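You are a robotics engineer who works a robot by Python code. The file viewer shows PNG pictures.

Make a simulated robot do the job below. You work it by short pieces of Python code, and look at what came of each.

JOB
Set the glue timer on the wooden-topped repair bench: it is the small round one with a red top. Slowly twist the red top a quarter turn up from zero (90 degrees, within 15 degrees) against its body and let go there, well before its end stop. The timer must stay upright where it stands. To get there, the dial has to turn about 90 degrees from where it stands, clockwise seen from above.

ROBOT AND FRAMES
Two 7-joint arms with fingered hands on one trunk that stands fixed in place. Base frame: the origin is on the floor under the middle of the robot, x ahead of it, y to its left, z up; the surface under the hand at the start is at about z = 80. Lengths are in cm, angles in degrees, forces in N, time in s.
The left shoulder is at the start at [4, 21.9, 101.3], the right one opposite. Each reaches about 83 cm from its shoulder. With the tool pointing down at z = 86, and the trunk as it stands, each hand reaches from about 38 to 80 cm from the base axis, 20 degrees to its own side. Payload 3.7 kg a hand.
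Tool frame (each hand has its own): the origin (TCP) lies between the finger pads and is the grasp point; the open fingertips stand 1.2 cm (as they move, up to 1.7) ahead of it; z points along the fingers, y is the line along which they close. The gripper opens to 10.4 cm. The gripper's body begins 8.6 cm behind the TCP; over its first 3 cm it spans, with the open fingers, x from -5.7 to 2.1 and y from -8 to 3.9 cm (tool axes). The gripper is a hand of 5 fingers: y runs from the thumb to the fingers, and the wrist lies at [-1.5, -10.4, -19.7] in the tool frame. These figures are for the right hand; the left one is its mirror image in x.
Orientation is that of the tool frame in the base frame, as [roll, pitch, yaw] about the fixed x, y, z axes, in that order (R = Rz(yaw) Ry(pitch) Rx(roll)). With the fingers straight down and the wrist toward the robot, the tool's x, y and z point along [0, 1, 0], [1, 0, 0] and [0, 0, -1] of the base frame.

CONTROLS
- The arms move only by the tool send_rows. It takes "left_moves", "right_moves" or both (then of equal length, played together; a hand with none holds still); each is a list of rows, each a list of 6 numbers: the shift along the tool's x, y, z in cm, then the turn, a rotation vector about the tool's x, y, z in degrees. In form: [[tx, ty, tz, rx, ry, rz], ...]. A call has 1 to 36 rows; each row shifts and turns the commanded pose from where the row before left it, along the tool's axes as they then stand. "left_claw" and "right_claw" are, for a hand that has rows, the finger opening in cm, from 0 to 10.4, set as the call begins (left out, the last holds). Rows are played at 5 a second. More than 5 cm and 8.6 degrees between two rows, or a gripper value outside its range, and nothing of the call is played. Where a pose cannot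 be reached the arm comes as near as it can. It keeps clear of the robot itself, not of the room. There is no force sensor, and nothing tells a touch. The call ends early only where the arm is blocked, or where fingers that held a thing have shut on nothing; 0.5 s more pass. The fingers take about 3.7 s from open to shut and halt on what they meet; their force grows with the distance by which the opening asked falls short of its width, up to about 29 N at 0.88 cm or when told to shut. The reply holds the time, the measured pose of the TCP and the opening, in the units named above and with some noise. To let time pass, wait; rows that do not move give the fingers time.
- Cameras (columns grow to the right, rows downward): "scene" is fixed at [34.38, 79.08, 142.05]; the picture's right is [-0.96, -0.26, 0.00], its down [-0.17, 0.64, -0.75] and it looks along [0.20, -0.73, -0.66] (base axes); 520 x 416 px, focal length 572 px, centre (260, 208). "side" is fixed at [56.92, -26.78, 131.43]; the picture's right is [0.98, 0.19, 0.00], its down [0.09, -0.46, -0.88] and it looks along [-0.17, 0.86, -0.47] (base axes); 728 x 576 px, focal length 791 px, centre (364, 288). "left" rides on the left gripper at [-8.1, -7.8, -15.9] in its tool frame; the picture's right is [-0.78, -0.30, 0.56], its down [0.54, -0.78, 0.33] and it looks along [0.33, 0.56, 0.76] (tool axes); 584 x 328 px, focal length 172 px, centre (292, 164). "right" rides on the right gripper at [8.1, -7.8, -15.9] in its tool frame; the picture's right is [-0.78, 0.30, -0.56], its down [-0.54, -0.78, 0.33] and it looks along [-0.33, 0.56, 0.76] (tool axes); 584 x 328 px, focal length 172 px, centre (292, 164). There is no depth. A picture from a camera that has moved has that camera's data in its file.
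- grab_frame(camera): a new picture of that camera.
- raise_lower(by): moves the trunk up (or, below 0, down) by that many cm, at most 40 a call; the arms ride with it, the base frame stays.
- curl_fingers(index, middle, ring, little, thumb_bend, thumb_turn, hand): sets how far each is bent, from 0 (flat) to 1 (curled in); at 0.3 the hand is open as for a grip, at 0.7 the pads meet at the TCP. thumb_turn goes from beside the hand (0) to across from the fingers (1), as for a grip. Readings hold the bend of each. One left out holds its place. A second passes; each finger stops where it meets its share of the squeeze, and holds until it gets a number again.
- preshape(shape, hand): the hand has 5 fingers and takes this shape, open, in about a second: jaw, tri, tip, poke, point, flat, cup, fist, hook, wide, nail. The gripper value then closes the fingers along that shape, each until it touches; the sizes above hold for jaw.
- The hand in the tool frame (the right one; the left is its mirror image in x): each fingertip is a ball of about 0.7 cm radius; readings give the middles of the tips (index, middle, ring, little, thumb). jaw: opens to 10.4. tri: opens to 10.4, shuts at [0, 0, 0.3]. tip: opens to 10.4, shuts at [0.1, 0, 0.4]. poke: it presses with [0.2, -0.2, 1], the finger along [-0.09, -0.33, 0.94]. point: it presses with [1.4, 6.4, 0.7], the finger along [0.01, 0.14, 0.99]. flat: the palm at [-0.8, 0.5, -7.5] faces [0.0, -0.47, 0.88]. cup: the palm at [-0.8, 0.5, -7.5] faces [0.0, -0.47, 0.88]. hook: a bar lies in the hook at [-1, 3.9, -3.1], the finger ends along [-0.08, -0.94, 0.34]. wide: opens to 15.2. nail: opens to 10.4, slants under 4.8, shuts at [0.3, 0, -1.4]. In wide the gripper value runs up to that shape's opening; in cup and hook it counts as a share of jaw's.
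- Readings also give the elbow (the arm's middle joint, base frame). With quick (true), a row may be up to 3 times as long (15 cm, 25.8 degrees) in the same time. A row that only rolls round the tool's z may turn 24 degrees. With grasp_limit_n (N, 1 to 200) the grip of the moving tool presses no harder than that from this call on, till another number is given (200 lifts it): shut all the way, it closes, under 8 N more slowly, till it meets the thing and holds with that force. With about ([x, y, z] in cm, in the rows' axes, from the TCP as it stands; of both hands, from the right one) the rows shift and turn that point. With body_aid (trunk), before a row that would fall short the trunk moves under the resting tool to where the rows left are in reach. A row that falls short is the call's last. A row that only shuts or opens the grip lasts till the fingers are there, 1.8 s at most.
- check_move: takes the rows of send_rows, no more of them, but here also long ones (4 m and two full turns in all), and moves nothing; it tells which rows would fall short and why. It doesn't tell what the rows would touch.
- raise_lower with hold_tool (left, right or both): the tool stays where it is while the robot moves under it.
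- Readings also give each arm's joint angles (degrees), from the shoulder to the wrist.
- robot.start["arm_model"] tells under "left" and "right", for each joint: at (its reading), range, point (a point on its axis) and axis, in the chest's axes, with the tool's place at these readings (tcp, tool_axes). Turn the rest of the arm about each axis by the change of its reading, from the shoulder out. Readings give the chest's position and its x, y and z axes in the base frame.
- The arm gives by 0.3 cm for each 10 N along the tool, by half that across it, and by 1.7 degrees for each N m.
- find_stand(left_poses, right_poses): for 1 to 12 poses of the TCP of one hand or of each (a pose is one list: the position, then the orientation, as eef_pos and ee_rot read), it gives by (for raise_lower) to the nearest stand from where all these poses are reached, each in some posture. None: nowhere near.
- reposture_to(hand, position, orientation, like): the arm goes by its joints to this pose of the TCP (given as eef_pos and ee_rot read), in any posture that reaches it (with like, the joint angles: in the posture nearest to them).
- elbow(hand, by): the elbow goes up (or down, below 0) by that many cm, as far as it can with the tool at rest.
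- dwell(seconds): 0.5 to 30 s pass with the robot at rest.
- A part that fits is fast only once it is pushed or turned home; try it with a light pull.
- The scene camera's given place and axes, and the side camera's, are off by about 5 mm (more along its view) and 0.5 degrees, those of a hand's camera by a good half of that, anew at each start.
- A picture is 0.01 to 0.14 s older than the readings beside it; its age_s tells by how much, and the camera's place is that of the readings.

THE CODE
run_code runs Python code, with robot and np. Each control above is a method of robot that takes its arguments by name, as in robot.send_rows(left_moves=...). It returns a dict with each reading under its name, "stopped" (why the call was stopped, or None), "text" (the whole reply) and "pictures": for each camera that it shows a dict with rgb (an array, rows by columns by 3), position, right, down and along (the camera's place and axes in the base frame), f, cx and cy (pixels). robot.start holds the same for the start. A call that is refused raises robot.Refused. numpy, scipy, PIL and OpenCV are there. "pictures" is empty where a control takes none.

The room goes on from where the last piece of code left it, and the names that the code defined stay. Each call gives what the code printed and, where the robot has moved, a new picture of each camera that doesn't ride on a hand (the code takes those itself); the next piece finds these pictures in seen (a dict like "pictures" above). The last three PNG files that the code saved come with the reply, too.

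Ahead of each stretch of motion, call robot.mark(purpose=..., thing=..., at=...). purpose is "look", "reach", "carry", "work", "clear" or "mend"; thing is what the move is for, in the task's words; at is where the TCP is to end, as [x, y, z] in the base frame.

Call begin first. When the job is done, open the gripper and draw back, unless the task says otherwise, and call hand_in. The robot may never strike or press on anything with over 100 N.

Request:
begin()

```text
The code runs in /workdir/runs/start0.
clock: 0.0
left_eef_pos: [37.8, 45.23, 103.52]
left_ee_rot: [179.9, 0.2, 90.1]
left_finger_gap: 10.37
left_shape: jaw
left_bend: [0.3, 0.3, 0.3, 0.3, 0.3, 0.97]
left_fingertips: [[-0.55, 5.75, 0.41], [1.15, 5.94, 0.46], [2.82, 5.96, -0.01], [4.3, 5.67, -1.99], [0.08, -5.9, 0.25]]
left_joint angles: [10.3, 96.2, 28.8, 104.6, 95.8, -90.6, 17.5]
left_elbow: [4.82, 53.57, 106.2]
right_eef_pos: [45.08, 7.8, 100.44]
right_ee_rot: [-179.9, 0.0, 90.0]
right_finger_gap: 10.35
right_shape: jaw
right_bend: [0.3, 0.3, 0.3, 0.3, 0.3, 0.97]
right_fingertips: [[0.62, 5.9, 0.31], [-1.08, 5.95, 0.4], [-2.82, 5.9, 0.02], [-4.28, 5.66, -1.89], [-0.02, -5.92, 0.24]]
right_joint angles: [116.5, 5.2, -83.8, 91.1, -100.4, 95.3, -95.0]
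right_elbow: [32.13, -22.84, 115.61]
trunk travel left (down, up): [-25.0, 22.2]
chest position: [0.05, 0.19, 101.2]
chest axes: [[1.0, 0.0004, -0.0007], [-0.0004, 1.0, -0.0024], [0.0007, 0.0024, 1.0]]
at 0 s; pictures: scene, side
```

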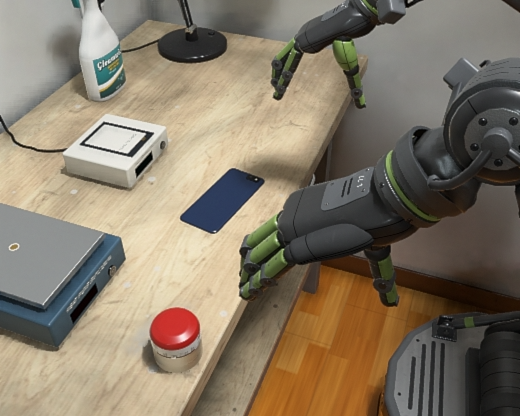

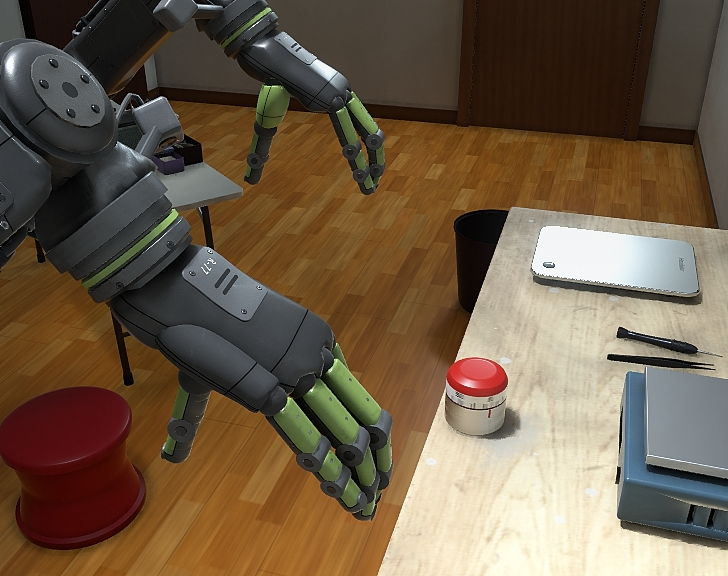

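```python
from PIL import Image
import cv2
S=robot.start
print(S.keys())
print(S['arm_model'])
P=S['pictures']
for k,v in P.items(): print(k,{a:b for a,b in v.items() if a!='rgb'})
def crop(p,box,s,name):
    im=Image.fromarray(p['rgb']).crop(box); im=im.resize((im.width*s,im.height*s),Image.BICUBIC); im.save(name)
crop(P['scene'],(130,290,220,390),9,'a.png')
crop(P['side'],(430,345,530,450),9,'b.png')
r=robot.grab_frame(camera='left'); L=r['pictures']['left']
r=robot.grab_frame(camera='right'); Rr=r['pictures']['right']
Image.fromarray(np.vstack([L['rgb'],Rr['rgb']])).resize((1168,1312),Image.BICUBIC).save('c.png')
```

```text
dict_keys(['stopped', 'text', 'clock', 'left_eef_pos', 'left_ee_rot', 'left_finger_gap', 'left_shape', 'left_bend', 'left_fingertips', 'left_joint angles', 'left_elbow', 'right_eef_pos', 'right_ee_rot', 'right_finger_gap', 'right_shape', 'right_bend', 'right_fingertips', 'right_joint angles', 'right_elbow', 'trunk travel left (down, up)', 'chest position', 'chest axes', 'pictures', 'arm_model'])
{'left': {'at': [10.32, 96.19, 28.83, 104.6, 95.76, -90.58, 17.52], 'range': [[-66.0, 170.0], [-23.0, 147.0], [-147.0, 147.0], [2.0, 144.0], [-164.0, 164.0], [-115.0, 115.0], [-172.0, 172.0]], 'point': [[3.93, 14.82, 0.1], [3.93, 21.67, 0.11], [3.75, 31.13, 1.15], [4.87, 53.09, 4.81], [12.3, 52.15, 10.79], [27.33, 46.13, 22.37], [30.65, 46.16, 17.98]], 'axis': [[0.0, -1.0, -0.0024], [0.9837, -0.0004, 0.1799], [0.0194, -0.9939, -0.1085], [0.6311, 0.0963, -0.7697], [-0.7553, 0.3023, -0.5814], [-0.2391, -0.9532, -0.185], [-0.6025, -0.0038, 0.7981]], 'slides': [False, False, False, False, False, False, False], 'tcp': [37.8, 44.72, 2.64], 'tool_axes': [[-0.0012, 1.0, 0.0039], [1.0, 0.0012, 0.0008], [0.0008, 0.0039, -1.0]]}, 'right': {'at': [116.49, 5.17, -83.77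, 91.14, -100.37, 95.33, -95.02], 'range': [[-66.0, 170.0], [-23.0, 147.0], [-147.0, 147.0], [2.0, 144.0], [-164.0, 164.0], [-115.0, 115.0], [-172.0, 172.0]], 'point': [[3.93, -15.31, 0.02], [3.93, -22.16, 0.01], [12.41, -23.03, 4.24], [32.26, -23.07, 14.39], [34.17, -13.93, 16.51], [34.45, 5.81, 19.11], [37.76, 5.83, 14.72]], 'axis': [[0.0, -1.0, -0.0024], [0.4467, 0.0022, -0.8947], [0.891, -0.0912, 0.4447], [-0.4528, -0.1102, 0.8848], [0.014, 0.9913, 0.1306], [-0.7954, 0.0902, -0.5993], [0.602, 0.003, -0.7985]], 'slides': [False, False, False, False, False, False, False], 'tcp': [44.9, 7.39, -0.61], 'tool_axes': [[0.0003, 1.0, 0.004], [1.0, -0.0003, 0.0002], [0.0002, 0.004, -1.0]]}}
scene {'position': array([ 34.38,  79.08, 142.05]), 'right': array([-0.965 , -0.2621,  0.    ]), 'down': array([-0.1726,  0.6356, -0.7525]), 'along': array([ 0.1972, -0.7262, -0.6586]), 'f': 571.5, 'cx': 260.0, 'cy': 208.0, 'age_s': 0.07}
right {'position': array([ 37.22,  16.15, 116.42]), 'right': array([ 0.2975, -0.7759,  0.5563]), 'down': array([-0.7767, -0.5355, -0.3316]), 'along': array([ 0.5552, -0.3335, -0.7619]), 'f': 171.6, 'cx': 292.0, 'cy': 164.0, 'age_s': 0.094}
left {'position': array([ 30.17,  37.11, 119.6 ]), 'right': array([-0.295 , -0.7767, -0.5565]), 'down': array([-0.7771,  0.534 , -0.3333]), 'along': array([ 0.556 ,  0.3341, -0.7611]), 'f': 171.6, 'cx': 292.0, 'cy': 164.0, 'age_s': 0.093}
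side {'position': array([ 56.92, -26.78, 131.43]), 'right': array([0.9814, 0.1921, 0.    ]), 'down': array([ 0.091 , -0.4646, -0.8808]), 'along': array([-0.1692,  0.8644, -0.4734]), 'f': 791.3, 'cx': 364.0, 'cy': 288.0, 'age_s': 0.08}
at 0 s; pictures: a.png, b.png, c.png
```

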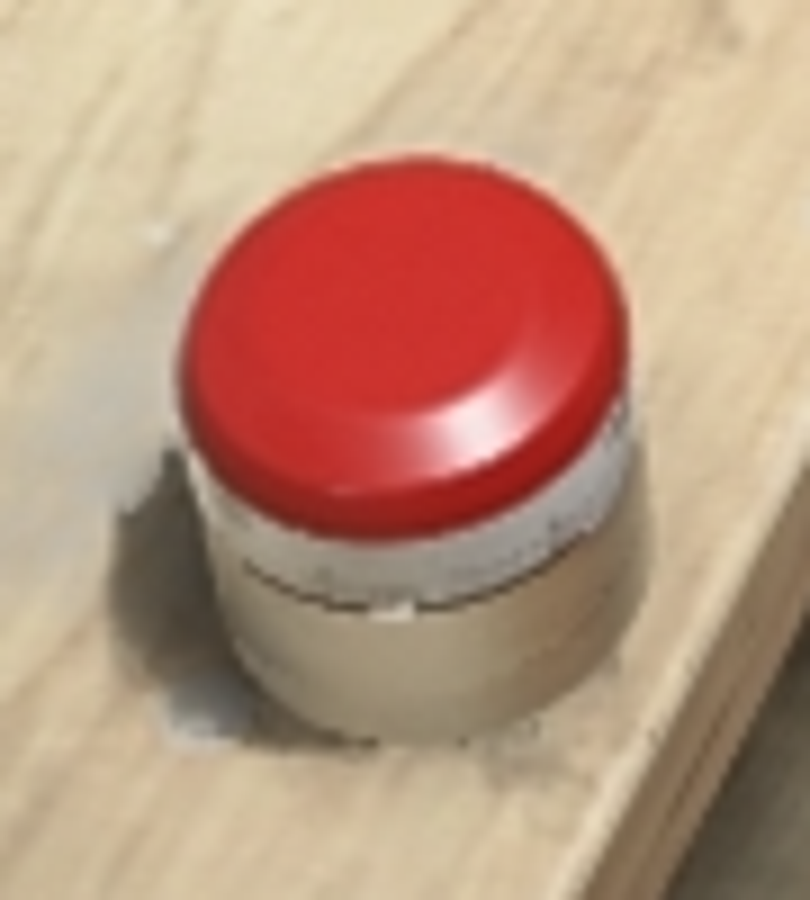

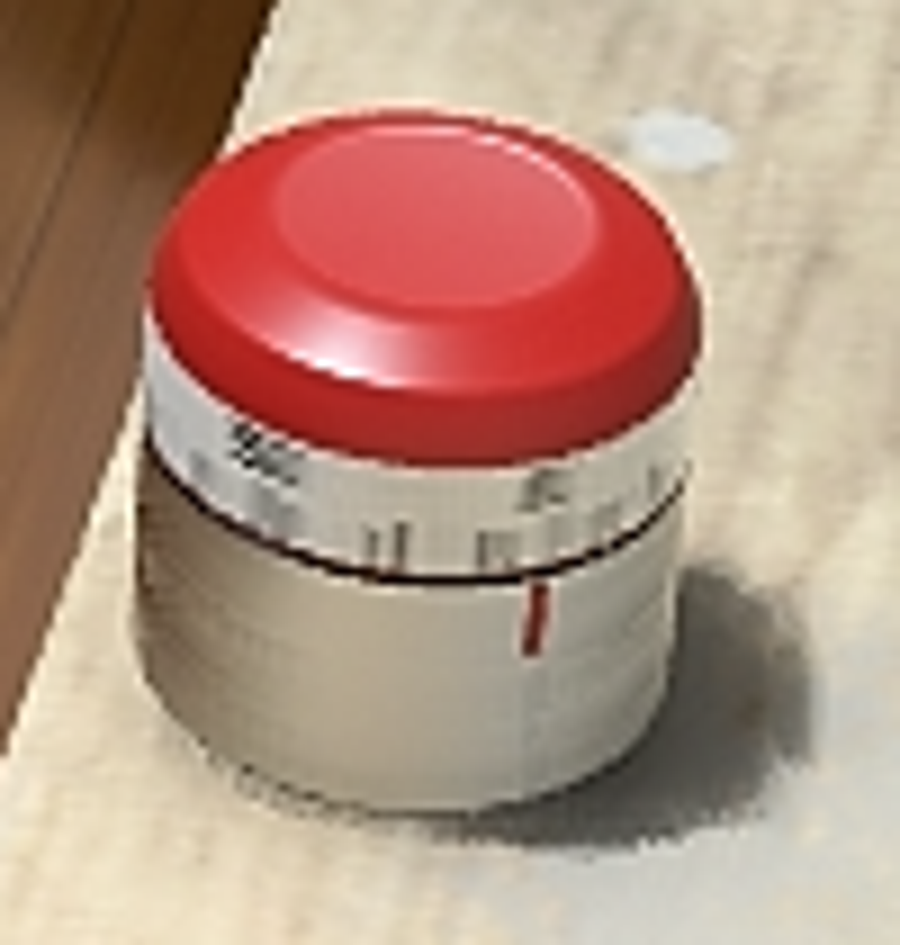

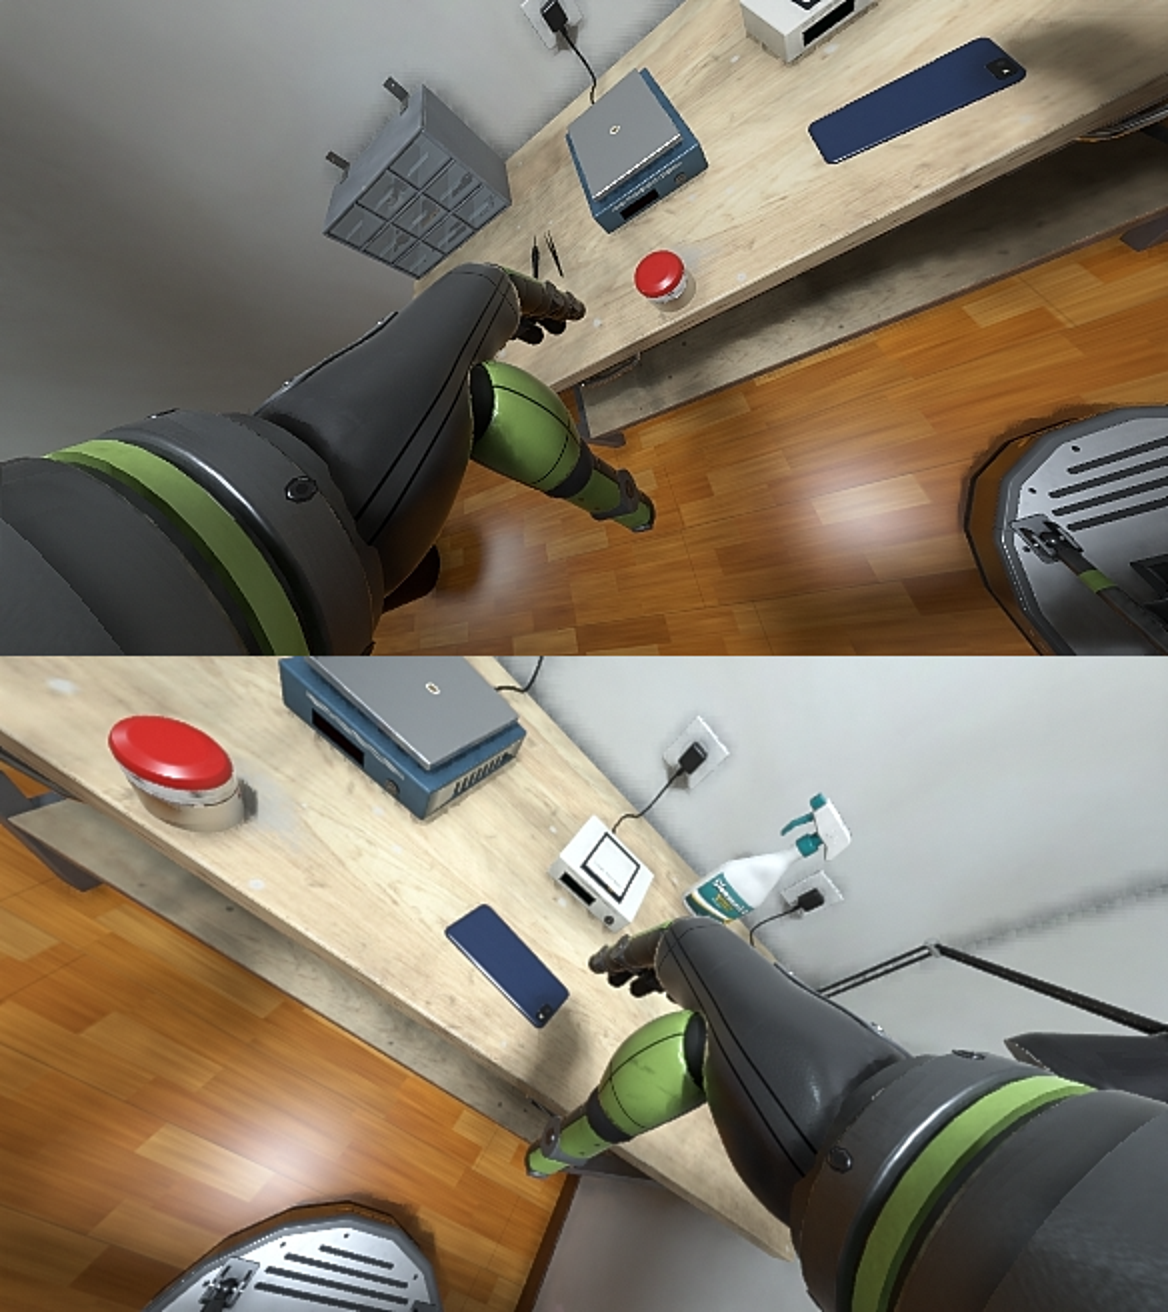

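```python
from scipy.optimize import least_squares
from scipy.spatial.transform import Rotation as Rot
def ray(p,u,v):
    d=np.array(p['along'])+np.array(p['right'])*(u-p['cx'])/p['f']+np.array(p['down'])*(v-p['cy'])/p['f']
    return np.array(p['position']),d/np.linalg.norm(d)
def proj(p,X):
    X=np.atleast_2d(X)-np.array(p['position'])
    z=X@np.array(p['along'])
    return np.c_[p['cx']+p['f']*(X@np.array(p['right']))/z,p['cy']+p['f']*(X@np.array(p['down']))/z]
def tri(obs):
    A=np.zeros((3,3));b=np.zeros(3)
    for p,u,v in obs:
        o,d=ray(p,u,v);M=np.eye(3)-np.outer(d,d);A+=M;b+=M@o
    X=np.linalg.solve(A,b)
    return X,[ (proj(p,X)[0]-[u,v]).round(1) for p,u,v in obs]
def onz(p,u,v,z):
    o,d=ray(p,u,v);return o+d*(z-o[2])/d[2]
def redmask(p,near,rad=45):
    a=p['rgb'].astype(float)
    m=(a[...,0]>1.8*a[...,1])&(a[...,0]>1.8*a[...,2])&(a[...,0]>90)&(a[...,1]<1.5*a[...,2]+5)
    n,lab,st,c=cv2.connectedComponentsWithStats(m.astype(np.uint8))
    best=max([i for i in range(1,n) if np.hypot(*(c[i]-near))<rad],key=lambda i:st[i,4])
    return lab==best,c[best]+.5,st[best]
cams={'scene':P['scene'],'side':P['side'],'left':L,'right':Rr}
near={'scene':(175,328),'side':(477,376),'left':(330,136),'right':(86,48)}
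obs=[]
for k,p in cams.items():
    m,c,st=redmask(p,near[k]);print(k,c,st);obs.append((p,*c))
print(tri(obs)); print(tri(obs[:2])); print(tri(obs[2:]))
# white spots on bench
print(tri([(P['scene'],210.5,315),(P['side'],432,462),(L,370.5,138.5),(Rr,128,114)]))
print(tri([(P['scene'],153,370),(P['side'],505.5,361),(L,299,161.5),(Rr,31,15)]))
crop(L,(300,110,370,170),12,'a.png');crop(Rr,(40,15,150,100),8,'b.png')
```

```text
scene [174.3474026  328.56428571] [ 150  308   50   42 1540]
side [477.55633803 377.32647887] [ 446  358   62   39 1775]
left [329.21215881 136.83995037] [317 126  25  23 403]
right [85.07418112 48.31695568] [  55   30   61   37 1557]
(array([55.53653437, 40.64256401, 85.44888468]), [array([ 0.4, -1. ]), array([ 0.7, -0.1]), array([-0.7,  0.4]), array([0.6, 1.2])])
(array([55.50968226, 40.74421142, 85.37294318]), [array([0.4, 0.1]), array([ 0.5, -0.1])])
(array([55.31396245, 40.43326153, 85.85930284]), [array([-0.3, -0.3]), array([-0.2,  0.6])])
(array([52.57775425, 33.34740613, 79.86465498]), [array([8.5, 0.2]), array([6.8, 1.3]), array([-2.2, -0.1]), array([ 1. , -0.5])])
(array([56.45816652, 48.23758462, 84.08158023]), [array([-9.4, 15.9]), array([-15. , -11.3]), array([ 5.7, -7.5]), array([ 2. , -0.2])])
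at 0 s; pictures: a.png, b.png
```

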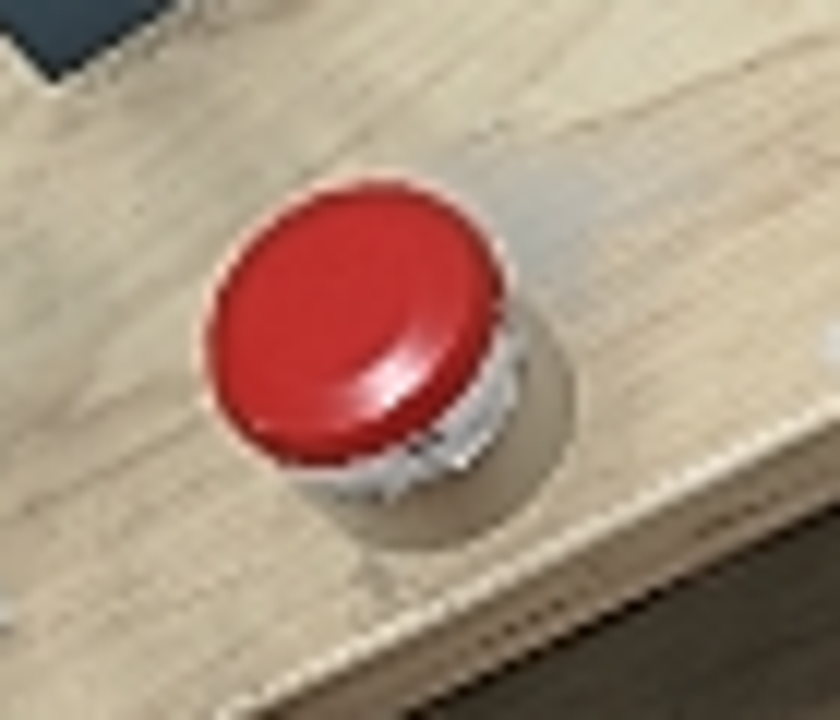

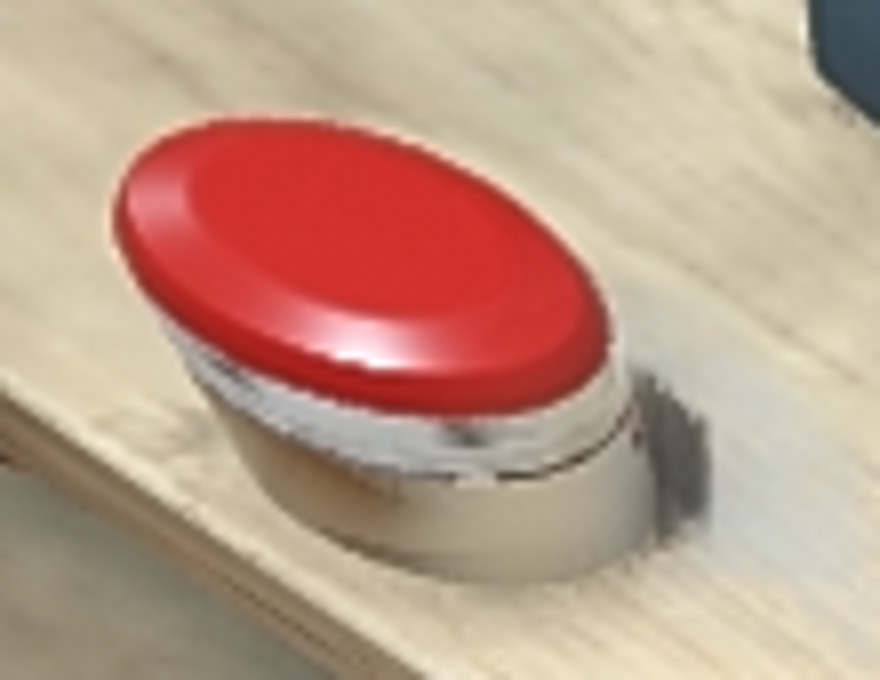

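```python
def cp(box,s,pts): return [(box[0]+x/s,box[1]+y/s) for x,y in pts]
sb=(430,345);cb=(130,290);rb=(40,15);lb=(300,110)
data={
 ('side','bot'):cp(sb,9,[(145,680),(210,760),(300,798),(400,815),(500,805),(600,765),(660,705)]),
 ('side','seam'):cp(sb,9,[(150,445),(200,505),(290,553),(400,577),(500,580),(600,558),(665,515)]),
 ('side','red'):cp(sb,9,[(150,315),(200,385),(300,440),(400,463),(500,468),(600,445),(680,390)]),
 ('side','top'):cp(sb,9,[(273,200),(330,280),(440,308),(550,290),(598,230),(530,150),(420,125),(320,145)]),
 ('scene','bot'):cp(cb,9,[(245,670),(320,725),(420,742),(520,715),(600,660),(645,590)]),
 ('scene','seam'):cp(cb,9,[(250,567),(320,600),(440,607),(520,580),(590,530)]),
 ('scene','red'):cp(cb,9,[(200,460),(270,520),(370,543),(480,525),(570,465),(620,390)]),
 ('right','bot'):cp(rb,8,[(270,495),(370,560),(500,585),(600,570),(650,530)]),
 ('right','seam'):cp(rb,8,[(410,477),(520,477),(590,455),(630,410),(290,440)]),
 ('right','red'):cp(rb,8,[(160,305),(260,375),(380,412),(480,417),(570,395)]),
 ('left','bot'):cp(lb,12,[(340,525),(420,550),(500,525),(560,460),(577,400)]),
 ('left','red'):cp(lb,12,[(250,450),(320,470),(400,445),(470,385),(503,320)]),
}
names=['bot','seam','red','top']; cn=['scene','side','left','right']
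def res(x):
    out=[]
    for (k,n),pts in data.items():
        z=x[2+names.index(n)]; r=x[6] if n in('bot','seam') else (x[7] if n=='red' else x[8])
        off=x[9+2*cn.index(k):11+2*cn.index(k)]
        t=np.linspace(0,2*np.pi,1440)
        c=proj(cams[k],np.c_[x[0]+r*np.cos(t),x[1]+r*np.sin(t),z+0*t])+off*cams[k]['f']
        for u,v in pts:
            out.append(cv2.pointPolygonTest((c*100).astype(np.float32),(u*100,v*100),True)/100/0.4)
    sig=np.repeat([.011,.011,.007,.007],2)
    return np.r_[out,x[9:]/sig]
x0=np.r_[55.5,40.6,80,83,84.6,86,3.2,3.2,1.8,np.zeros(8)+1e-3]
def jac(f,x,h):
    return np.array([(f(x+h[i]*np.eye(len(x))[i])-f(x-h[i]*np.eye(len(x))[i]))/2/h[i] for i in range(len(x))]).T
h=np.r_[np.ones(9)*.01,np.ones(8)*1e-4]
s=least_squares(res,x0,jac=lambda x:jac(res,x,h));print(s.x.round(3),s.cost, np.sqrt(np.diag(np.linalg.inv(s.jac.T@s.jac))).round(2))
fit=s.x
for uv in [(510,208),(450,365),(378,575)]: print('edge side',onz(P['side'],*uv,80))
for uv in [(183,415),(230,325),(366,60)]: print('edge scene',onz(P['scene'],*uv,80))
print('scale',onz(P['side'],620,525,80),onz(P['scene'],55,350,80),onz(P['scene'],124,262,80))
print('tools',onz(P['side'],608,358,80),onz(P['side'],617,334,80),'tablet',onz(P['side'],533,280,80))
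print('phone',onz(P['scene'],214,234,80),onz(P['scene'],264,181,80))
```

```text
[ 5.5756e+01  4.0582e+01  8.0401e+01  8.3561e+01  8.5162e+01  8.6363e+01
  3.0830e+00  3.1120e+00  1.8110e+00  2.0000e-03  1.0000e-03 -4.0000e-03
 -2.0000e-03  2.0000e-03  0.0000e+00 -1.0000e-03 -6.0000e-03] 16.907386601819812 [0.19 0.22 0.33 0.31 0.31 0.31 0.03 0.03 0.02 0.   0.   0.   0.   0.
 0.   0.01 0.01]
edge side [57.27789253 99.91303395 80.        ]
edge side [51.98179583 50.49421813 80.        ]
edge side [49.21183605 18.58044356 80.        ]
edge scene [52.01897867 48.38221694 80.        ]
edge scene [50.60694709 34.61726236 80.        ]
edge scene [ 42.79817135 -46.62027811  80.        ]
scale [69.16738398 28.15149216 80.        ] [71.10520492 44.27801227 80.        ] [69.28950725 27.73850609 80.        ]
tools [70.11693635 55.54787576 80.        ] [71.61267936 61.33593254 80.        ] tablet [61.29133498 73.99111838 80.        ]
phone [58.29425516 18.52090538 80.        ] [54.15877252  3.5838328  80.        ]
at 0 s; pictures: none, as the robot has not moved
```

```python
from PIL import ImageDraw
def RM(e): return Rot.from_euler('xyz',e,degrees=True).as_matrix()
def EU(R): return Rot.from_matrix(R).as_euler('xyz',degrees=True)
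crop(P['side'],(140,270,420,540),4,'a.png')
crop(P['scene'],(225,130,450,320),5,'b.png')
im1=Image.fromarray(P['side']['rgb']).crop((220,10,400,205)).resize((900,975),Image.BICUBIC)
im2=Image.fromarray(P['scene']['rgb']).crop((260,0,390,120)).resize((910,840),Image.BICUBIC)
im=Image.new('RGB',(1810,975));im.paste(im1,(0,0));im.paste(im2,(900,0));im.save('c.png')
C=np.array([55.7,40.6]);Z0=80.2
def Rhold(az,pitch,roll=0):
    a,p=np.radians([az,pitch])
    z=np.array([np.cos(a)*np.cos(p),np.sin(a)*np.cos(p),-np.sin(p)]);y=np.array([-np.sin(a),np.cos(a),0]);x=np.cross(y,z)
    return np.c_[x,y,z]@Rot.from_euler('z',roll,degrees=True).as_matrix()
def Rtop(phi): return RM([180,0,90+phi])
for az in (0,10,20,30,40):
  for pitch in (5,15,25):
    R=Rhold(az,pitch);p=np.r_[C,Z0+1.7]-R[:,2]*.9
    r=robot.find_stand(right_poses=[list(p)+list(EU(R))])
    print(az,pitch,r['text'][:200])
```

```text
0 5 by: None
0 15 by: None
0 25 by: None
10 5 by: None
10 15 by: None
10 25 by: None
20 5 by: None
20 15 by: None
20 25 by: None
30 5 by: None
30 15 by: None
30 25 by: None
40 5 by: None
40 15 by: None
40 25 by: None
at 0 s; pictures: scene, side, a.png, b.png, c.png
```

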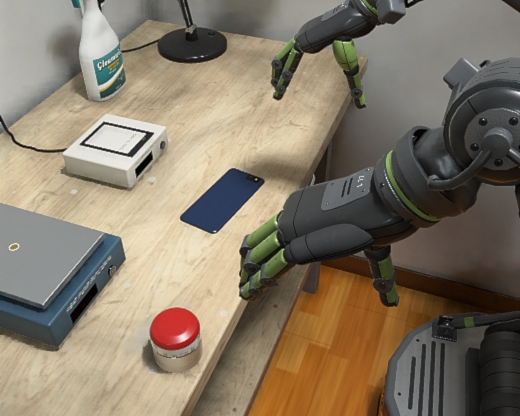

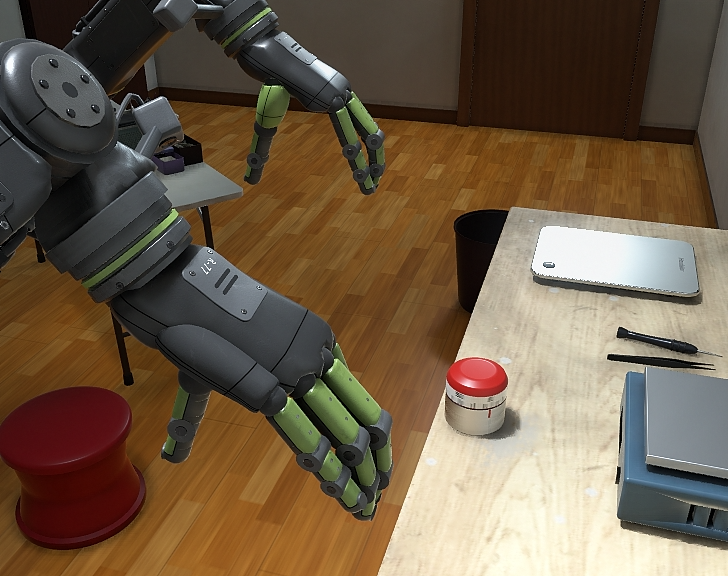

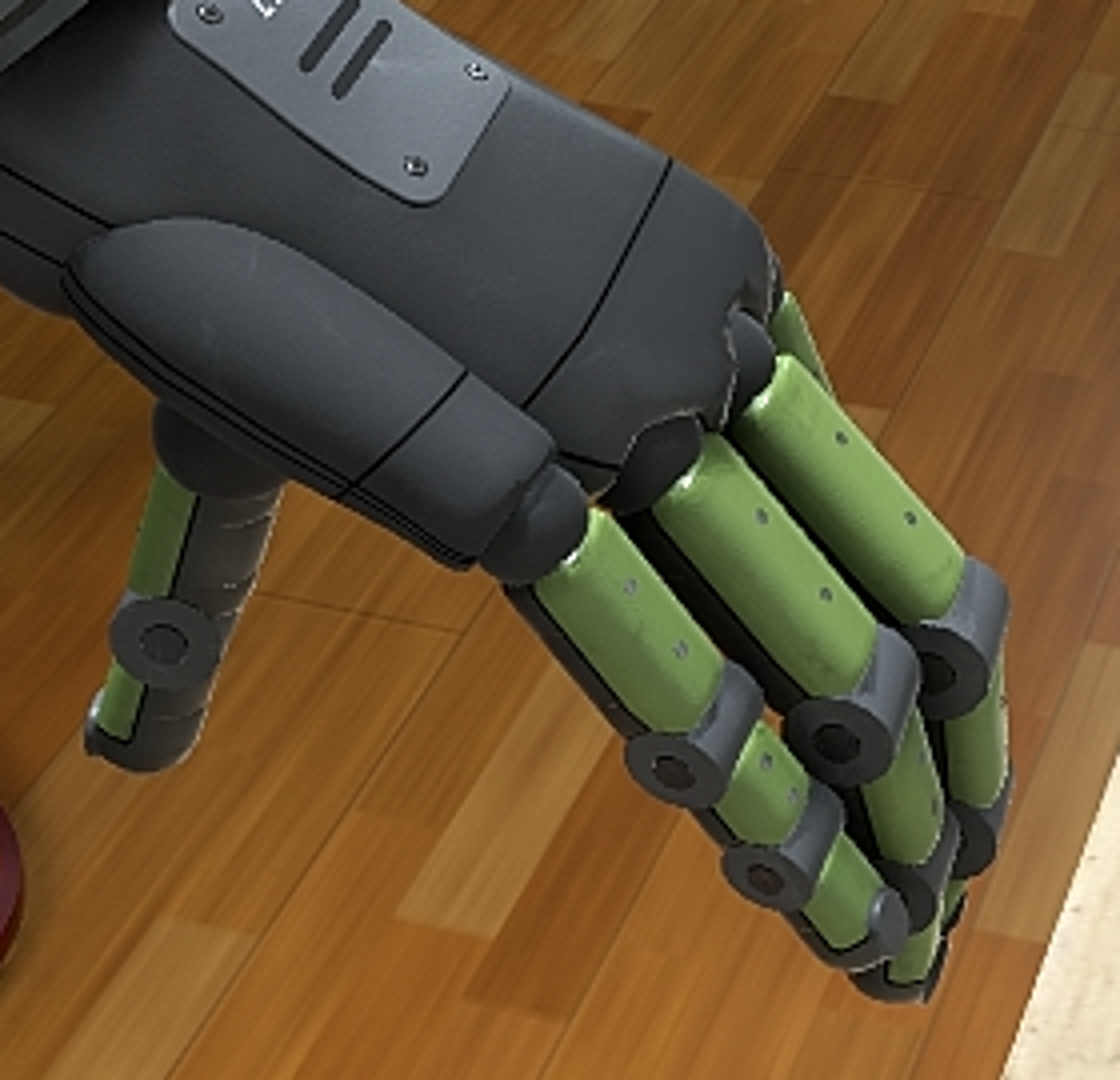

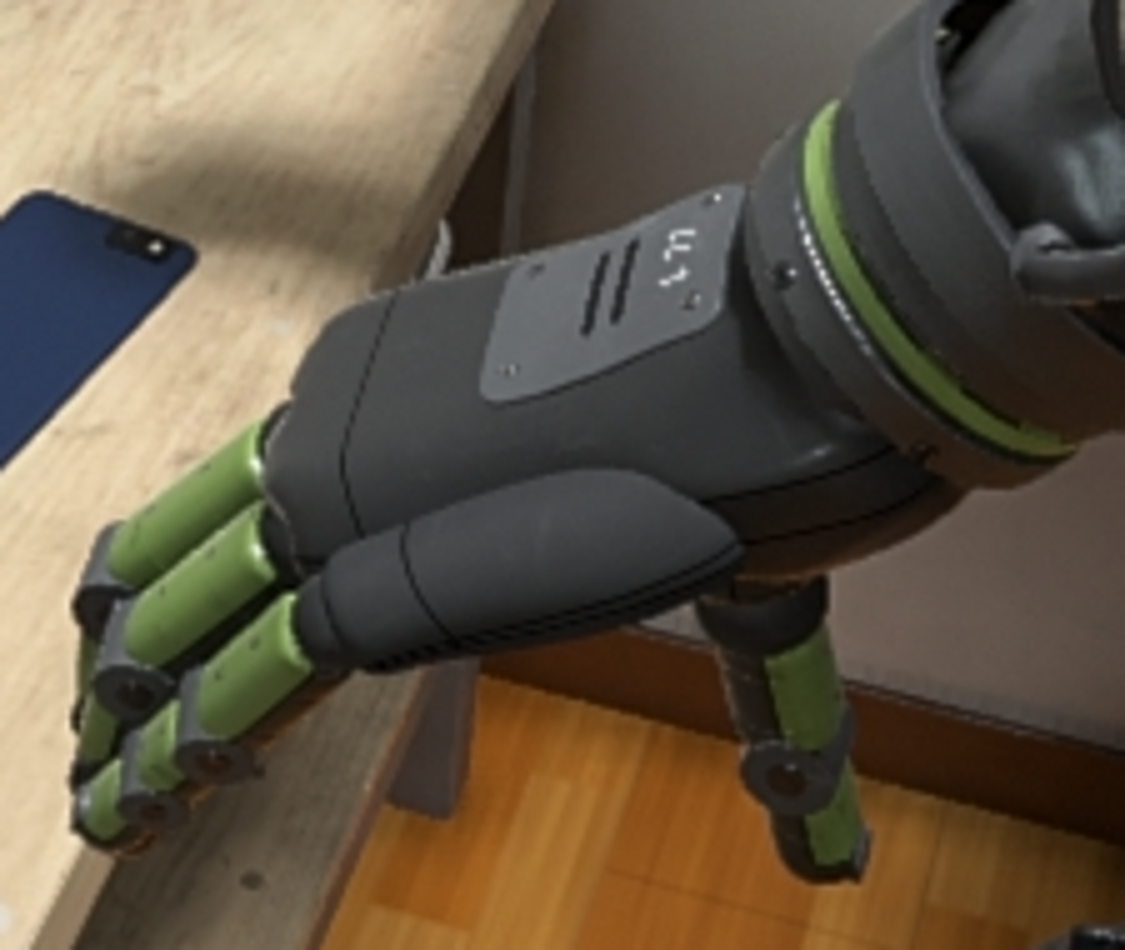

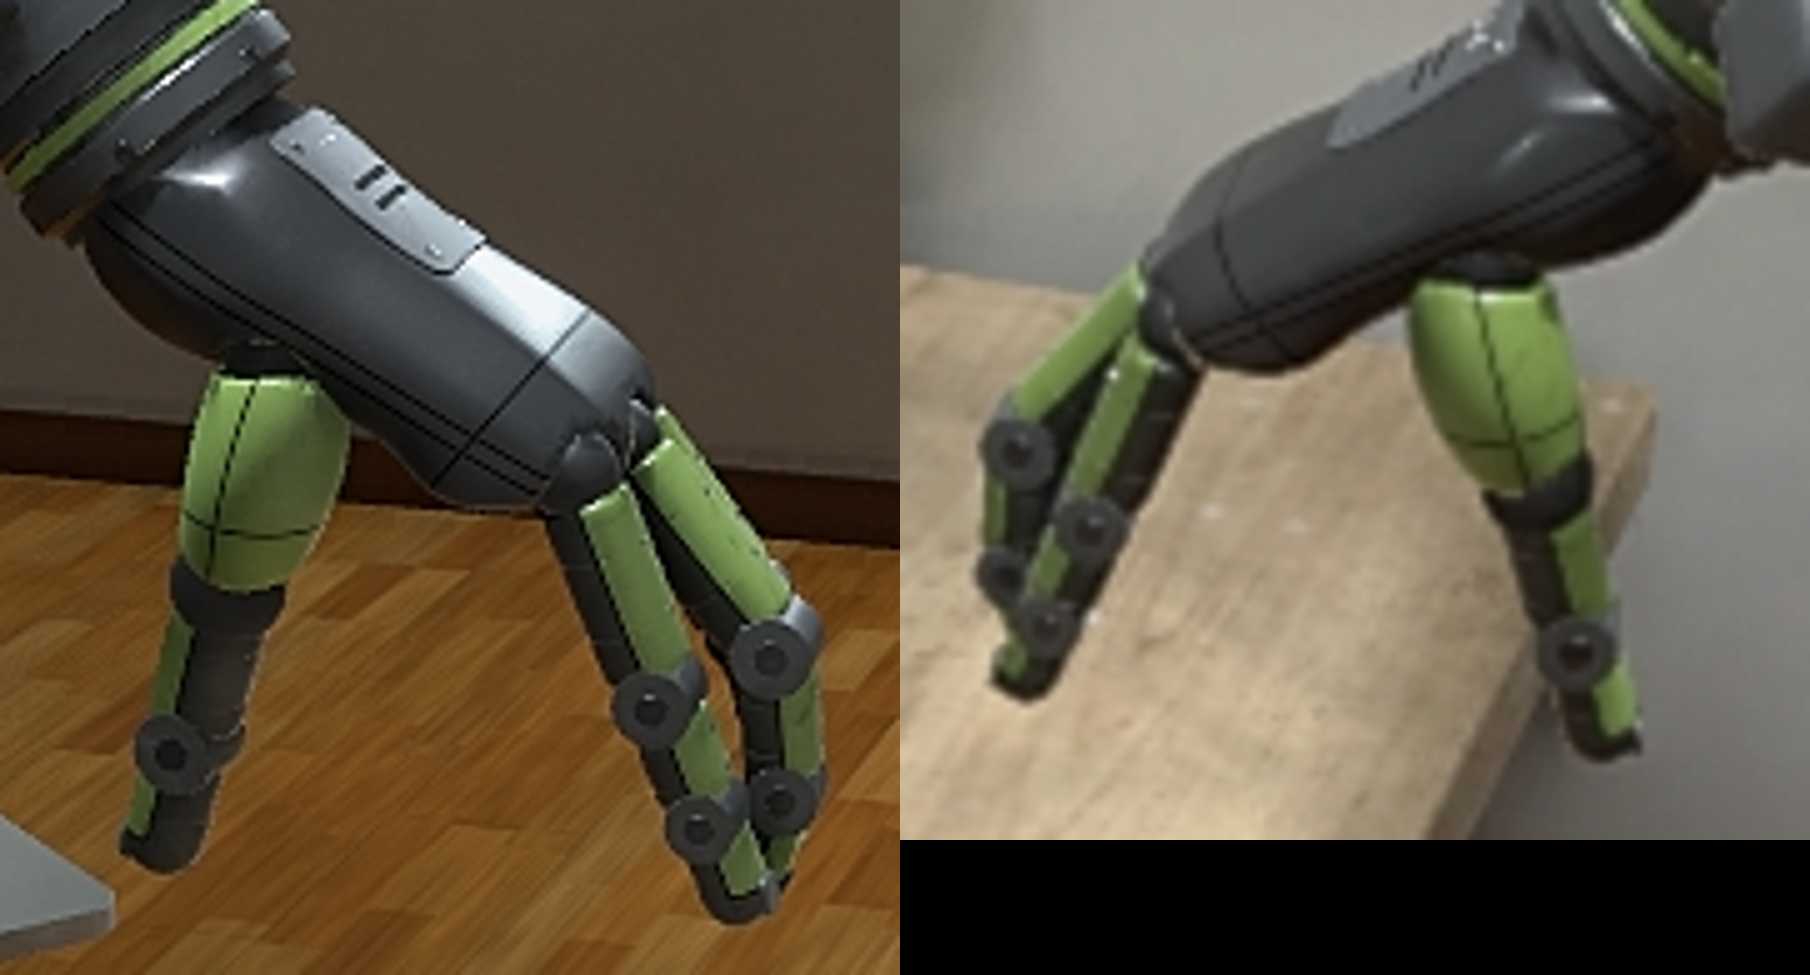

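```python
AM=S['arm_model']
CH0=np.array(S['chest position']);CA=np.array(S['chest axes']).T
def fk(h,q,ch=CH0,ca=CA,full=False):
    m=AM[h];R=np.eye(3);t=np.zeros(3);pts=[]
    for i in range(7):
        a=np.array(m['axis'][i]);a=a/np.linalg.norm(a);p=np.array(m['point'][i])
        pts.append(ch+ca@(R@p+t))
        Ri=cv2.Rodrigues(a*np.radians(q[i]-m['at'][i]))[0]
        t=t+R@(p-Ri@p);R=R@Ri
    p=ch+ca@(R@np.array(m['tcp'])+t);Rt=ca@R@np.array(m['tool_axes']).T
    return (p,Rt,np.array(pts)) if full else (p,Rt)
for h in('left','right'):
    p,R=fk(h,S[h+'_joint angles']);print(p,EU(R))
for e in (2,5,10,15,20,25,30,35,40,50,60):
    q=np.array(AM['right']['at']);q[3]=e
    p,R,pts=fk('right',q,full=True);print(e,np.linalg.norm(pts[5]-pts[1]),R.T@(pts[5]-p),pts[1])
def ik(h,p,R,q0,dz=0,w=.002):
    lo,hi=np.array(AM[h]['range']).T
    def f(q):
        a,b=fk(h,q,CH0+[0,0,dz]);return np.r_[a-p,Rot.from_matrix(b@R.T).as_rotvec()*20,w*(q-q0)]
    s=least_squares(f,np.clip(q0,lo+1,hi-1),bounds=(lo,hi));return s.x,np.linalg.norm(s.fun[:6])
np.set_printoptions(precision=2,suppress=True,linewidth=160)
for az in (10,22,35):
  for pitch in (5,15):
   for dz in (-10,-18):
    R=Rhold(az,pitch);p=np.r_[C,Z0+1.7]-R[:,2]*.9
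    w=p+R@[-1.5,-10.4,-19.7]
    print(az,pitch,dz,np.linalg.norm(w-pts[1]-[0,0,dz]).round(1),*ik('right',p,R,np.array(AM['right']['at']),dz))
```

```text
[ 37.82243275  44.92289613 103.67515601] [-1.79924698e+02 -8.18822616e-02  9.00609267e+01]
[ 44.99630598   7.57641316 100.55467077] [ 1.79993324e+02 -1.31900802e-01  8.99282689e+01]
2 61.05794991013175 [ -1.50420432 -10.44561101 -19.72851841] [  3.988871 -21.968404 101.260433]
5 61.11398549959365 [ -1.50420557 -10.44560824 -19.72851956] [  3.988871 -21.968404 101.260433]
10 61.114444118383524 [ -1.504208   -10.44560372 -19.72852138] [  3.988871 -21.968404 101.260433]
15 60.99875365966576 [ -1.50421083 -10.44559935 -19.72852305] [  3.988871 -21.968404 101.260433]
20 60.767135355246225 [ -1.50421406 -10.44559517 -19.72852456] [  3.988871 -21.968404 101.260433]
25 60.420032192229556 [ -1.50421766 -10.4455912  -19.72852591] [  3.988871 -21.968404 101.260433]
30 59.95810811638972 [ -1.50422163 -10.44558749 -19.72852708] [  3.988871 -21.968404 101.260433]
35 59.382246840313414 [ -1.50422593 -10.44558405 -19.72852805] [  3.988871 -21.968404 101.260433]
40 58.69355026167595 [ -1.50423054 -10.44558093 -19.72852883] [  3.988871 -21.968404 101.260433]
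50 56.983137555716574 [ -1.50424057 -10.44557574 -19.72852973] [  3.988871 -21.968404 101.260433]
60 54.83996504000699 [ -1.50425145 -10.44557212 -19.72852973] [  3.988871 -21.968404 101.260433]
10 5 -10 59.5 [  95.72  -23.   -102.58   59.19 -164.     25.3  -172.  ] 5.9730959491750895
10 5 -18 59.2 [ 101.56  -23.    -98.89   59.43 -164.     26.55 -172.  ] 4.852170242215657
10 15 -10 59.8 [  92.73  -23.    -99.53   58.24 -164.     25.27 -172.  ] 5.031673752673974
10 15 -18 60.0 [ 101.81  -23.    -98.02   58.71 -158.07   25.75 -172.  ] 4.985649940277421
22 5 -10 58.6 [  96.13  -23.   -104.71   54.79 -164.     12.86 -172.  ] 4.439939514420955
22 5 -18 58.3 [ 101.78  -23.   -100.87   54.78 -164.     13.76 -172.  ] 2.971940922985802
22 15 -10 59.1 [  93.68  -23.   -102.56   53.96 -164.     12.58 -172.  ] 3.3132604494131574
22 15 -18 59.3 [ 103.78  -23.   -102.57   54.52 -155.69   12.26 -172.  ] 3.407292298147948
35 5 -10 59.2 [  95.98  -23.   -107.     48.12 -164.     -3.85 -172.  ] 3.8086800491427875
35 5 -18 59.0 [ 101.45  -23.   -103.12   47.62 -164.     -3.88 -172.  ] 2.0438310576555283
35 15 -10 59.8 [  94.35  -23.   -106.01   47.56 -164.     -4.36 -172.  ] 2.4997691321647326
35 15 -18 60.0 [ 104.77  -23.   -107.31   47.73 -164.     -6.26 -162.18] 2.6580234349657994
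at 0 s; pictures: none, as the robot has not moved
```

```python
def avg(cam,n=6):
    rs=[robot.grab_frame(camera=cam) for _ in range(n)]
    ps=[r['pictures'][cam] for r in rs];p=dict(ps[-1])
    p['rgb']=np.mean([q['rgb'] for q in ps],0).round().astype(np.uint8)
    for k in('position','right','down','along'):p[k]=np.mean([q[k] for q in ps],0)
    return p,rs
side0,rs=avg('side');scene0,_=avg('scene');right0,_=avg('right');left0,_=avg('left')
print(rs[0]['text']); print([(r.get('left_eef_pos'),r.get('left_ee_rot'),r.get('clock')) for r in rs])
def rows_from(poses,p,R):
    out=[]
    for p1,R1 in poses:
        out.append([float(v) for v in np.r_[R.T@(p1-p),Rot.from_matrix(R.T@R1).as_rotvec(degrees=True)]]);p,R=p1,R1
    return out
p0=np.array(S['left_eef_pos']);R0=RM(S['left_ee_rot'])
for ph in (45,20):
    poses=[(np.r_[C,91],Rtop(ph)),(np.r_[C,85.3],Rtop(ph)),(np.r_[C,85.3],Rtop(ph-50)),(np.r_[C,85.3],Rtop(ph-110)),(np.r_[C,98],Rtop(ph-110))]
    print(robot.check_move(left_moves=rows_from(poses,p0,R0))['text'])
    q=np.array(S['left_joint angles'])
    for p,R in poses:
        q,e=ik('left',p,R,q);print(q,round(e,3),fk('left',q,full=True)[2][3])
```

```text
taken
[(None, None, None), (None, None, None), (None, None, None), (None, None, None), (None, None, None), (None, None, None)]
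every row is in reach
left fingertips at the last pose, as now bent (base frame): [[57.7, 35.0, 97.8], [59.3, 35.6, 97.7], [60.8, 36.2, 98.1], [62.1, 37.1, 100.0], [53.3, 45.8, 97.9]]
[-42.18 133.19  34.71  89.97  83.69 -65.95  81.49] 0.001 [ 20.31  44.22 116.85]
[-47.78 132.62  32.95  92.3   77.95 -61.05  88.24] 0.0 [ 21.59  44.48 114.98]
[-52.94 116.62  45.2   88.02  96.02 -44.24  16.94] 0.003 [ 17.16  49.59 109.46]
[-66.   129.6   46.26  51.45 154.42 -72.07 -80.9 ] 0.007 [ 24.01  45.39 108.67]
[-56.99 136.29  46.9   38.37 154.81 -88.25 -75.74] 0.001 [ 24.78  42.73 113.15]
left hand would fall short: row 4, 5 (row 4: joint 1, 5 at its end (1 is at the shoulder); short by 0.1 cm and 17.0 degrees; the last pose is in reach with the trunk moved by 10.0 cm; with body_aid the robot looks for a place from which the rows are in reach)
left fingertips at the last pose, as now bent (base frame): [[55.2, 34.7, 97.8], [56.9, 34.6, 97.7], [58.6, 34.5, 98.1], [60.1, 34.8, 100.0], [55.8, 46.4, 97.9]]
[-39.63 125.72  34.38  91.16  87.83 -53.48  52.74] 0.001 [ 17.63  46.96 115.17]
[-45.27 124.91  32.41  93.48  80.79 -47.51  59.5 ] 0.0 [ 18.67  47.26 113.45]
[-63.75 115.93  58.16  76.56 118.99 -51.09 -27.6 ] 0.003 [ 18.24  49.65 107.12]
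[ -66.    137.54   36.18   42.95  164.    -85.24 -105.74] 1.859 [ 26.72  42.41 109.62]
[ -66.    147.     42.4    15.53  164.   -109.26 -102.13] 1.382 [ 29.54  38.02 111.03]
at 0 s; pictures: scene, side
```

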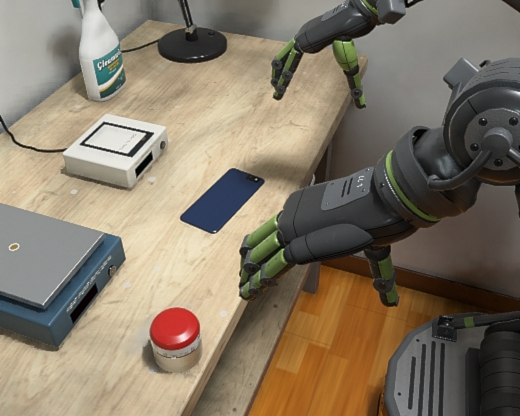

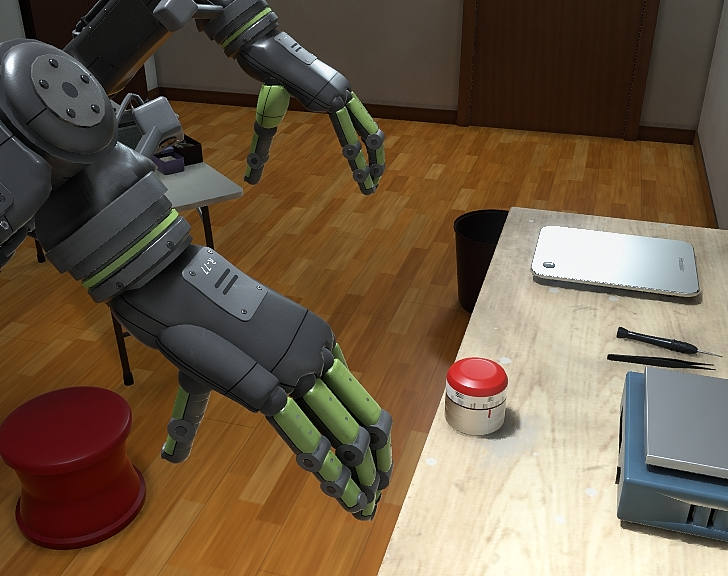

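```python
def ease(n): 
    t=np.arange(1,n+1)/n;return t*t*(3-2*t)
def show(r,h='left'):
    print('stopped',r['stopped'],'clock',r['clock'])
    for k in('eef_pos','ee_rot','finger_gap','bend','fingertips','joint angles'):print(k,r[h+'_'+k])
    print(r['chest position'])
PH=60
hov=np.r_[C,89.5];ctrl=np.r_[C-[2,-.5],99]
poses=[((1-s)**2*p0+2*s*(1-s)*ctrl+s*s*hov,Rot.from_rotvec(s*Rot.from_matrix(Rtop(PH)@R0.T).as_rotvec()).as_matrix()@R0) for s in ease(14)]
chk=robot.check_move(left_moves=rows_from(poses+[(np.r_[C,85.3],Rtop(PH)),(np.r_[C,85.3],Rtop(PH-100)),(np.r_[C,99],Rtop(PH-100))],p0,R0))['text'];print(chk)
assert chk.startswith('every')
robot.mark(purpose='reach',thing="glue timer's red top",at=[55.7,40.6,85.5])
r=robot.preshape(shape='tri',hand='left');show(r)
r=robot.send_rows(left_moves=rows_from(poses,p0,R0),left_claw=8.8);show(r)
cmd=poses[-1];rh=r
print(r['pictures'].keys())
left1,_=avg('left');side1,_=avg('side');scene1,_=avg('scene')
crop(left1,(200,80,440,300),4,'a.png');crop(side1,(400,260,560,450),5,'b.png');crop(scene1,(100,230,260,400),5,'c.png')
```

```text
every row is in reach
left fingertips at the last pose, as now bent (base frame): [[59.8, 36.3, 98.8], [61.0, 37.5, 98.7], [62.2, 38.8, 99.1], [62.9, 40.1, 101.0], [51.2, 44.3, 98.9]]
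stopped None clock 0.9
eef_pos [37.81, 45.2, 103.49]
ee_rot [-180.0, 0.2, 90.1]
finger_gap 10.21
bend [0.31, 0.3, 0.92, 0.92, 0.3, 0.97]
fingertips [[-0.79, 5.84, 0.32], [0.88, 5.92, 0.34], [2.52, -0.75, -5.1], [3.62, -0.84, -5.65], [0.08, -5.9, 0.25]]
joint angles [10.3, 96.1, 28.8, 104.6, 95.8, -90.6, 17.6]
[0.05, 0.19, 101.2]
stopped None clock 4.8
eef_pos [55.77, 40.51, 89.4]
ee_rot [-180.0, -0.2, 149.8]
finger_gap 8.86
bend [0.36, 0.36, 0.95, 0.96, 0.36, 0.98]
fingertips [[-0.9, 5.12, 0.39], [0.86, 5.09, 0.43], [2.46, -0.72, -5.53], [3.76, -0.78, -6.29], [-0.02, -5.23, 0.26]]
joint angles [-45.4, 138.7, 33.9, 87.5, 85.6, -72.2, 96.5]
[0.18, 0.2, 101.38]
dict_keys([])
at 5 s; pictures: scene, side, a.png, b.png, c.png
```

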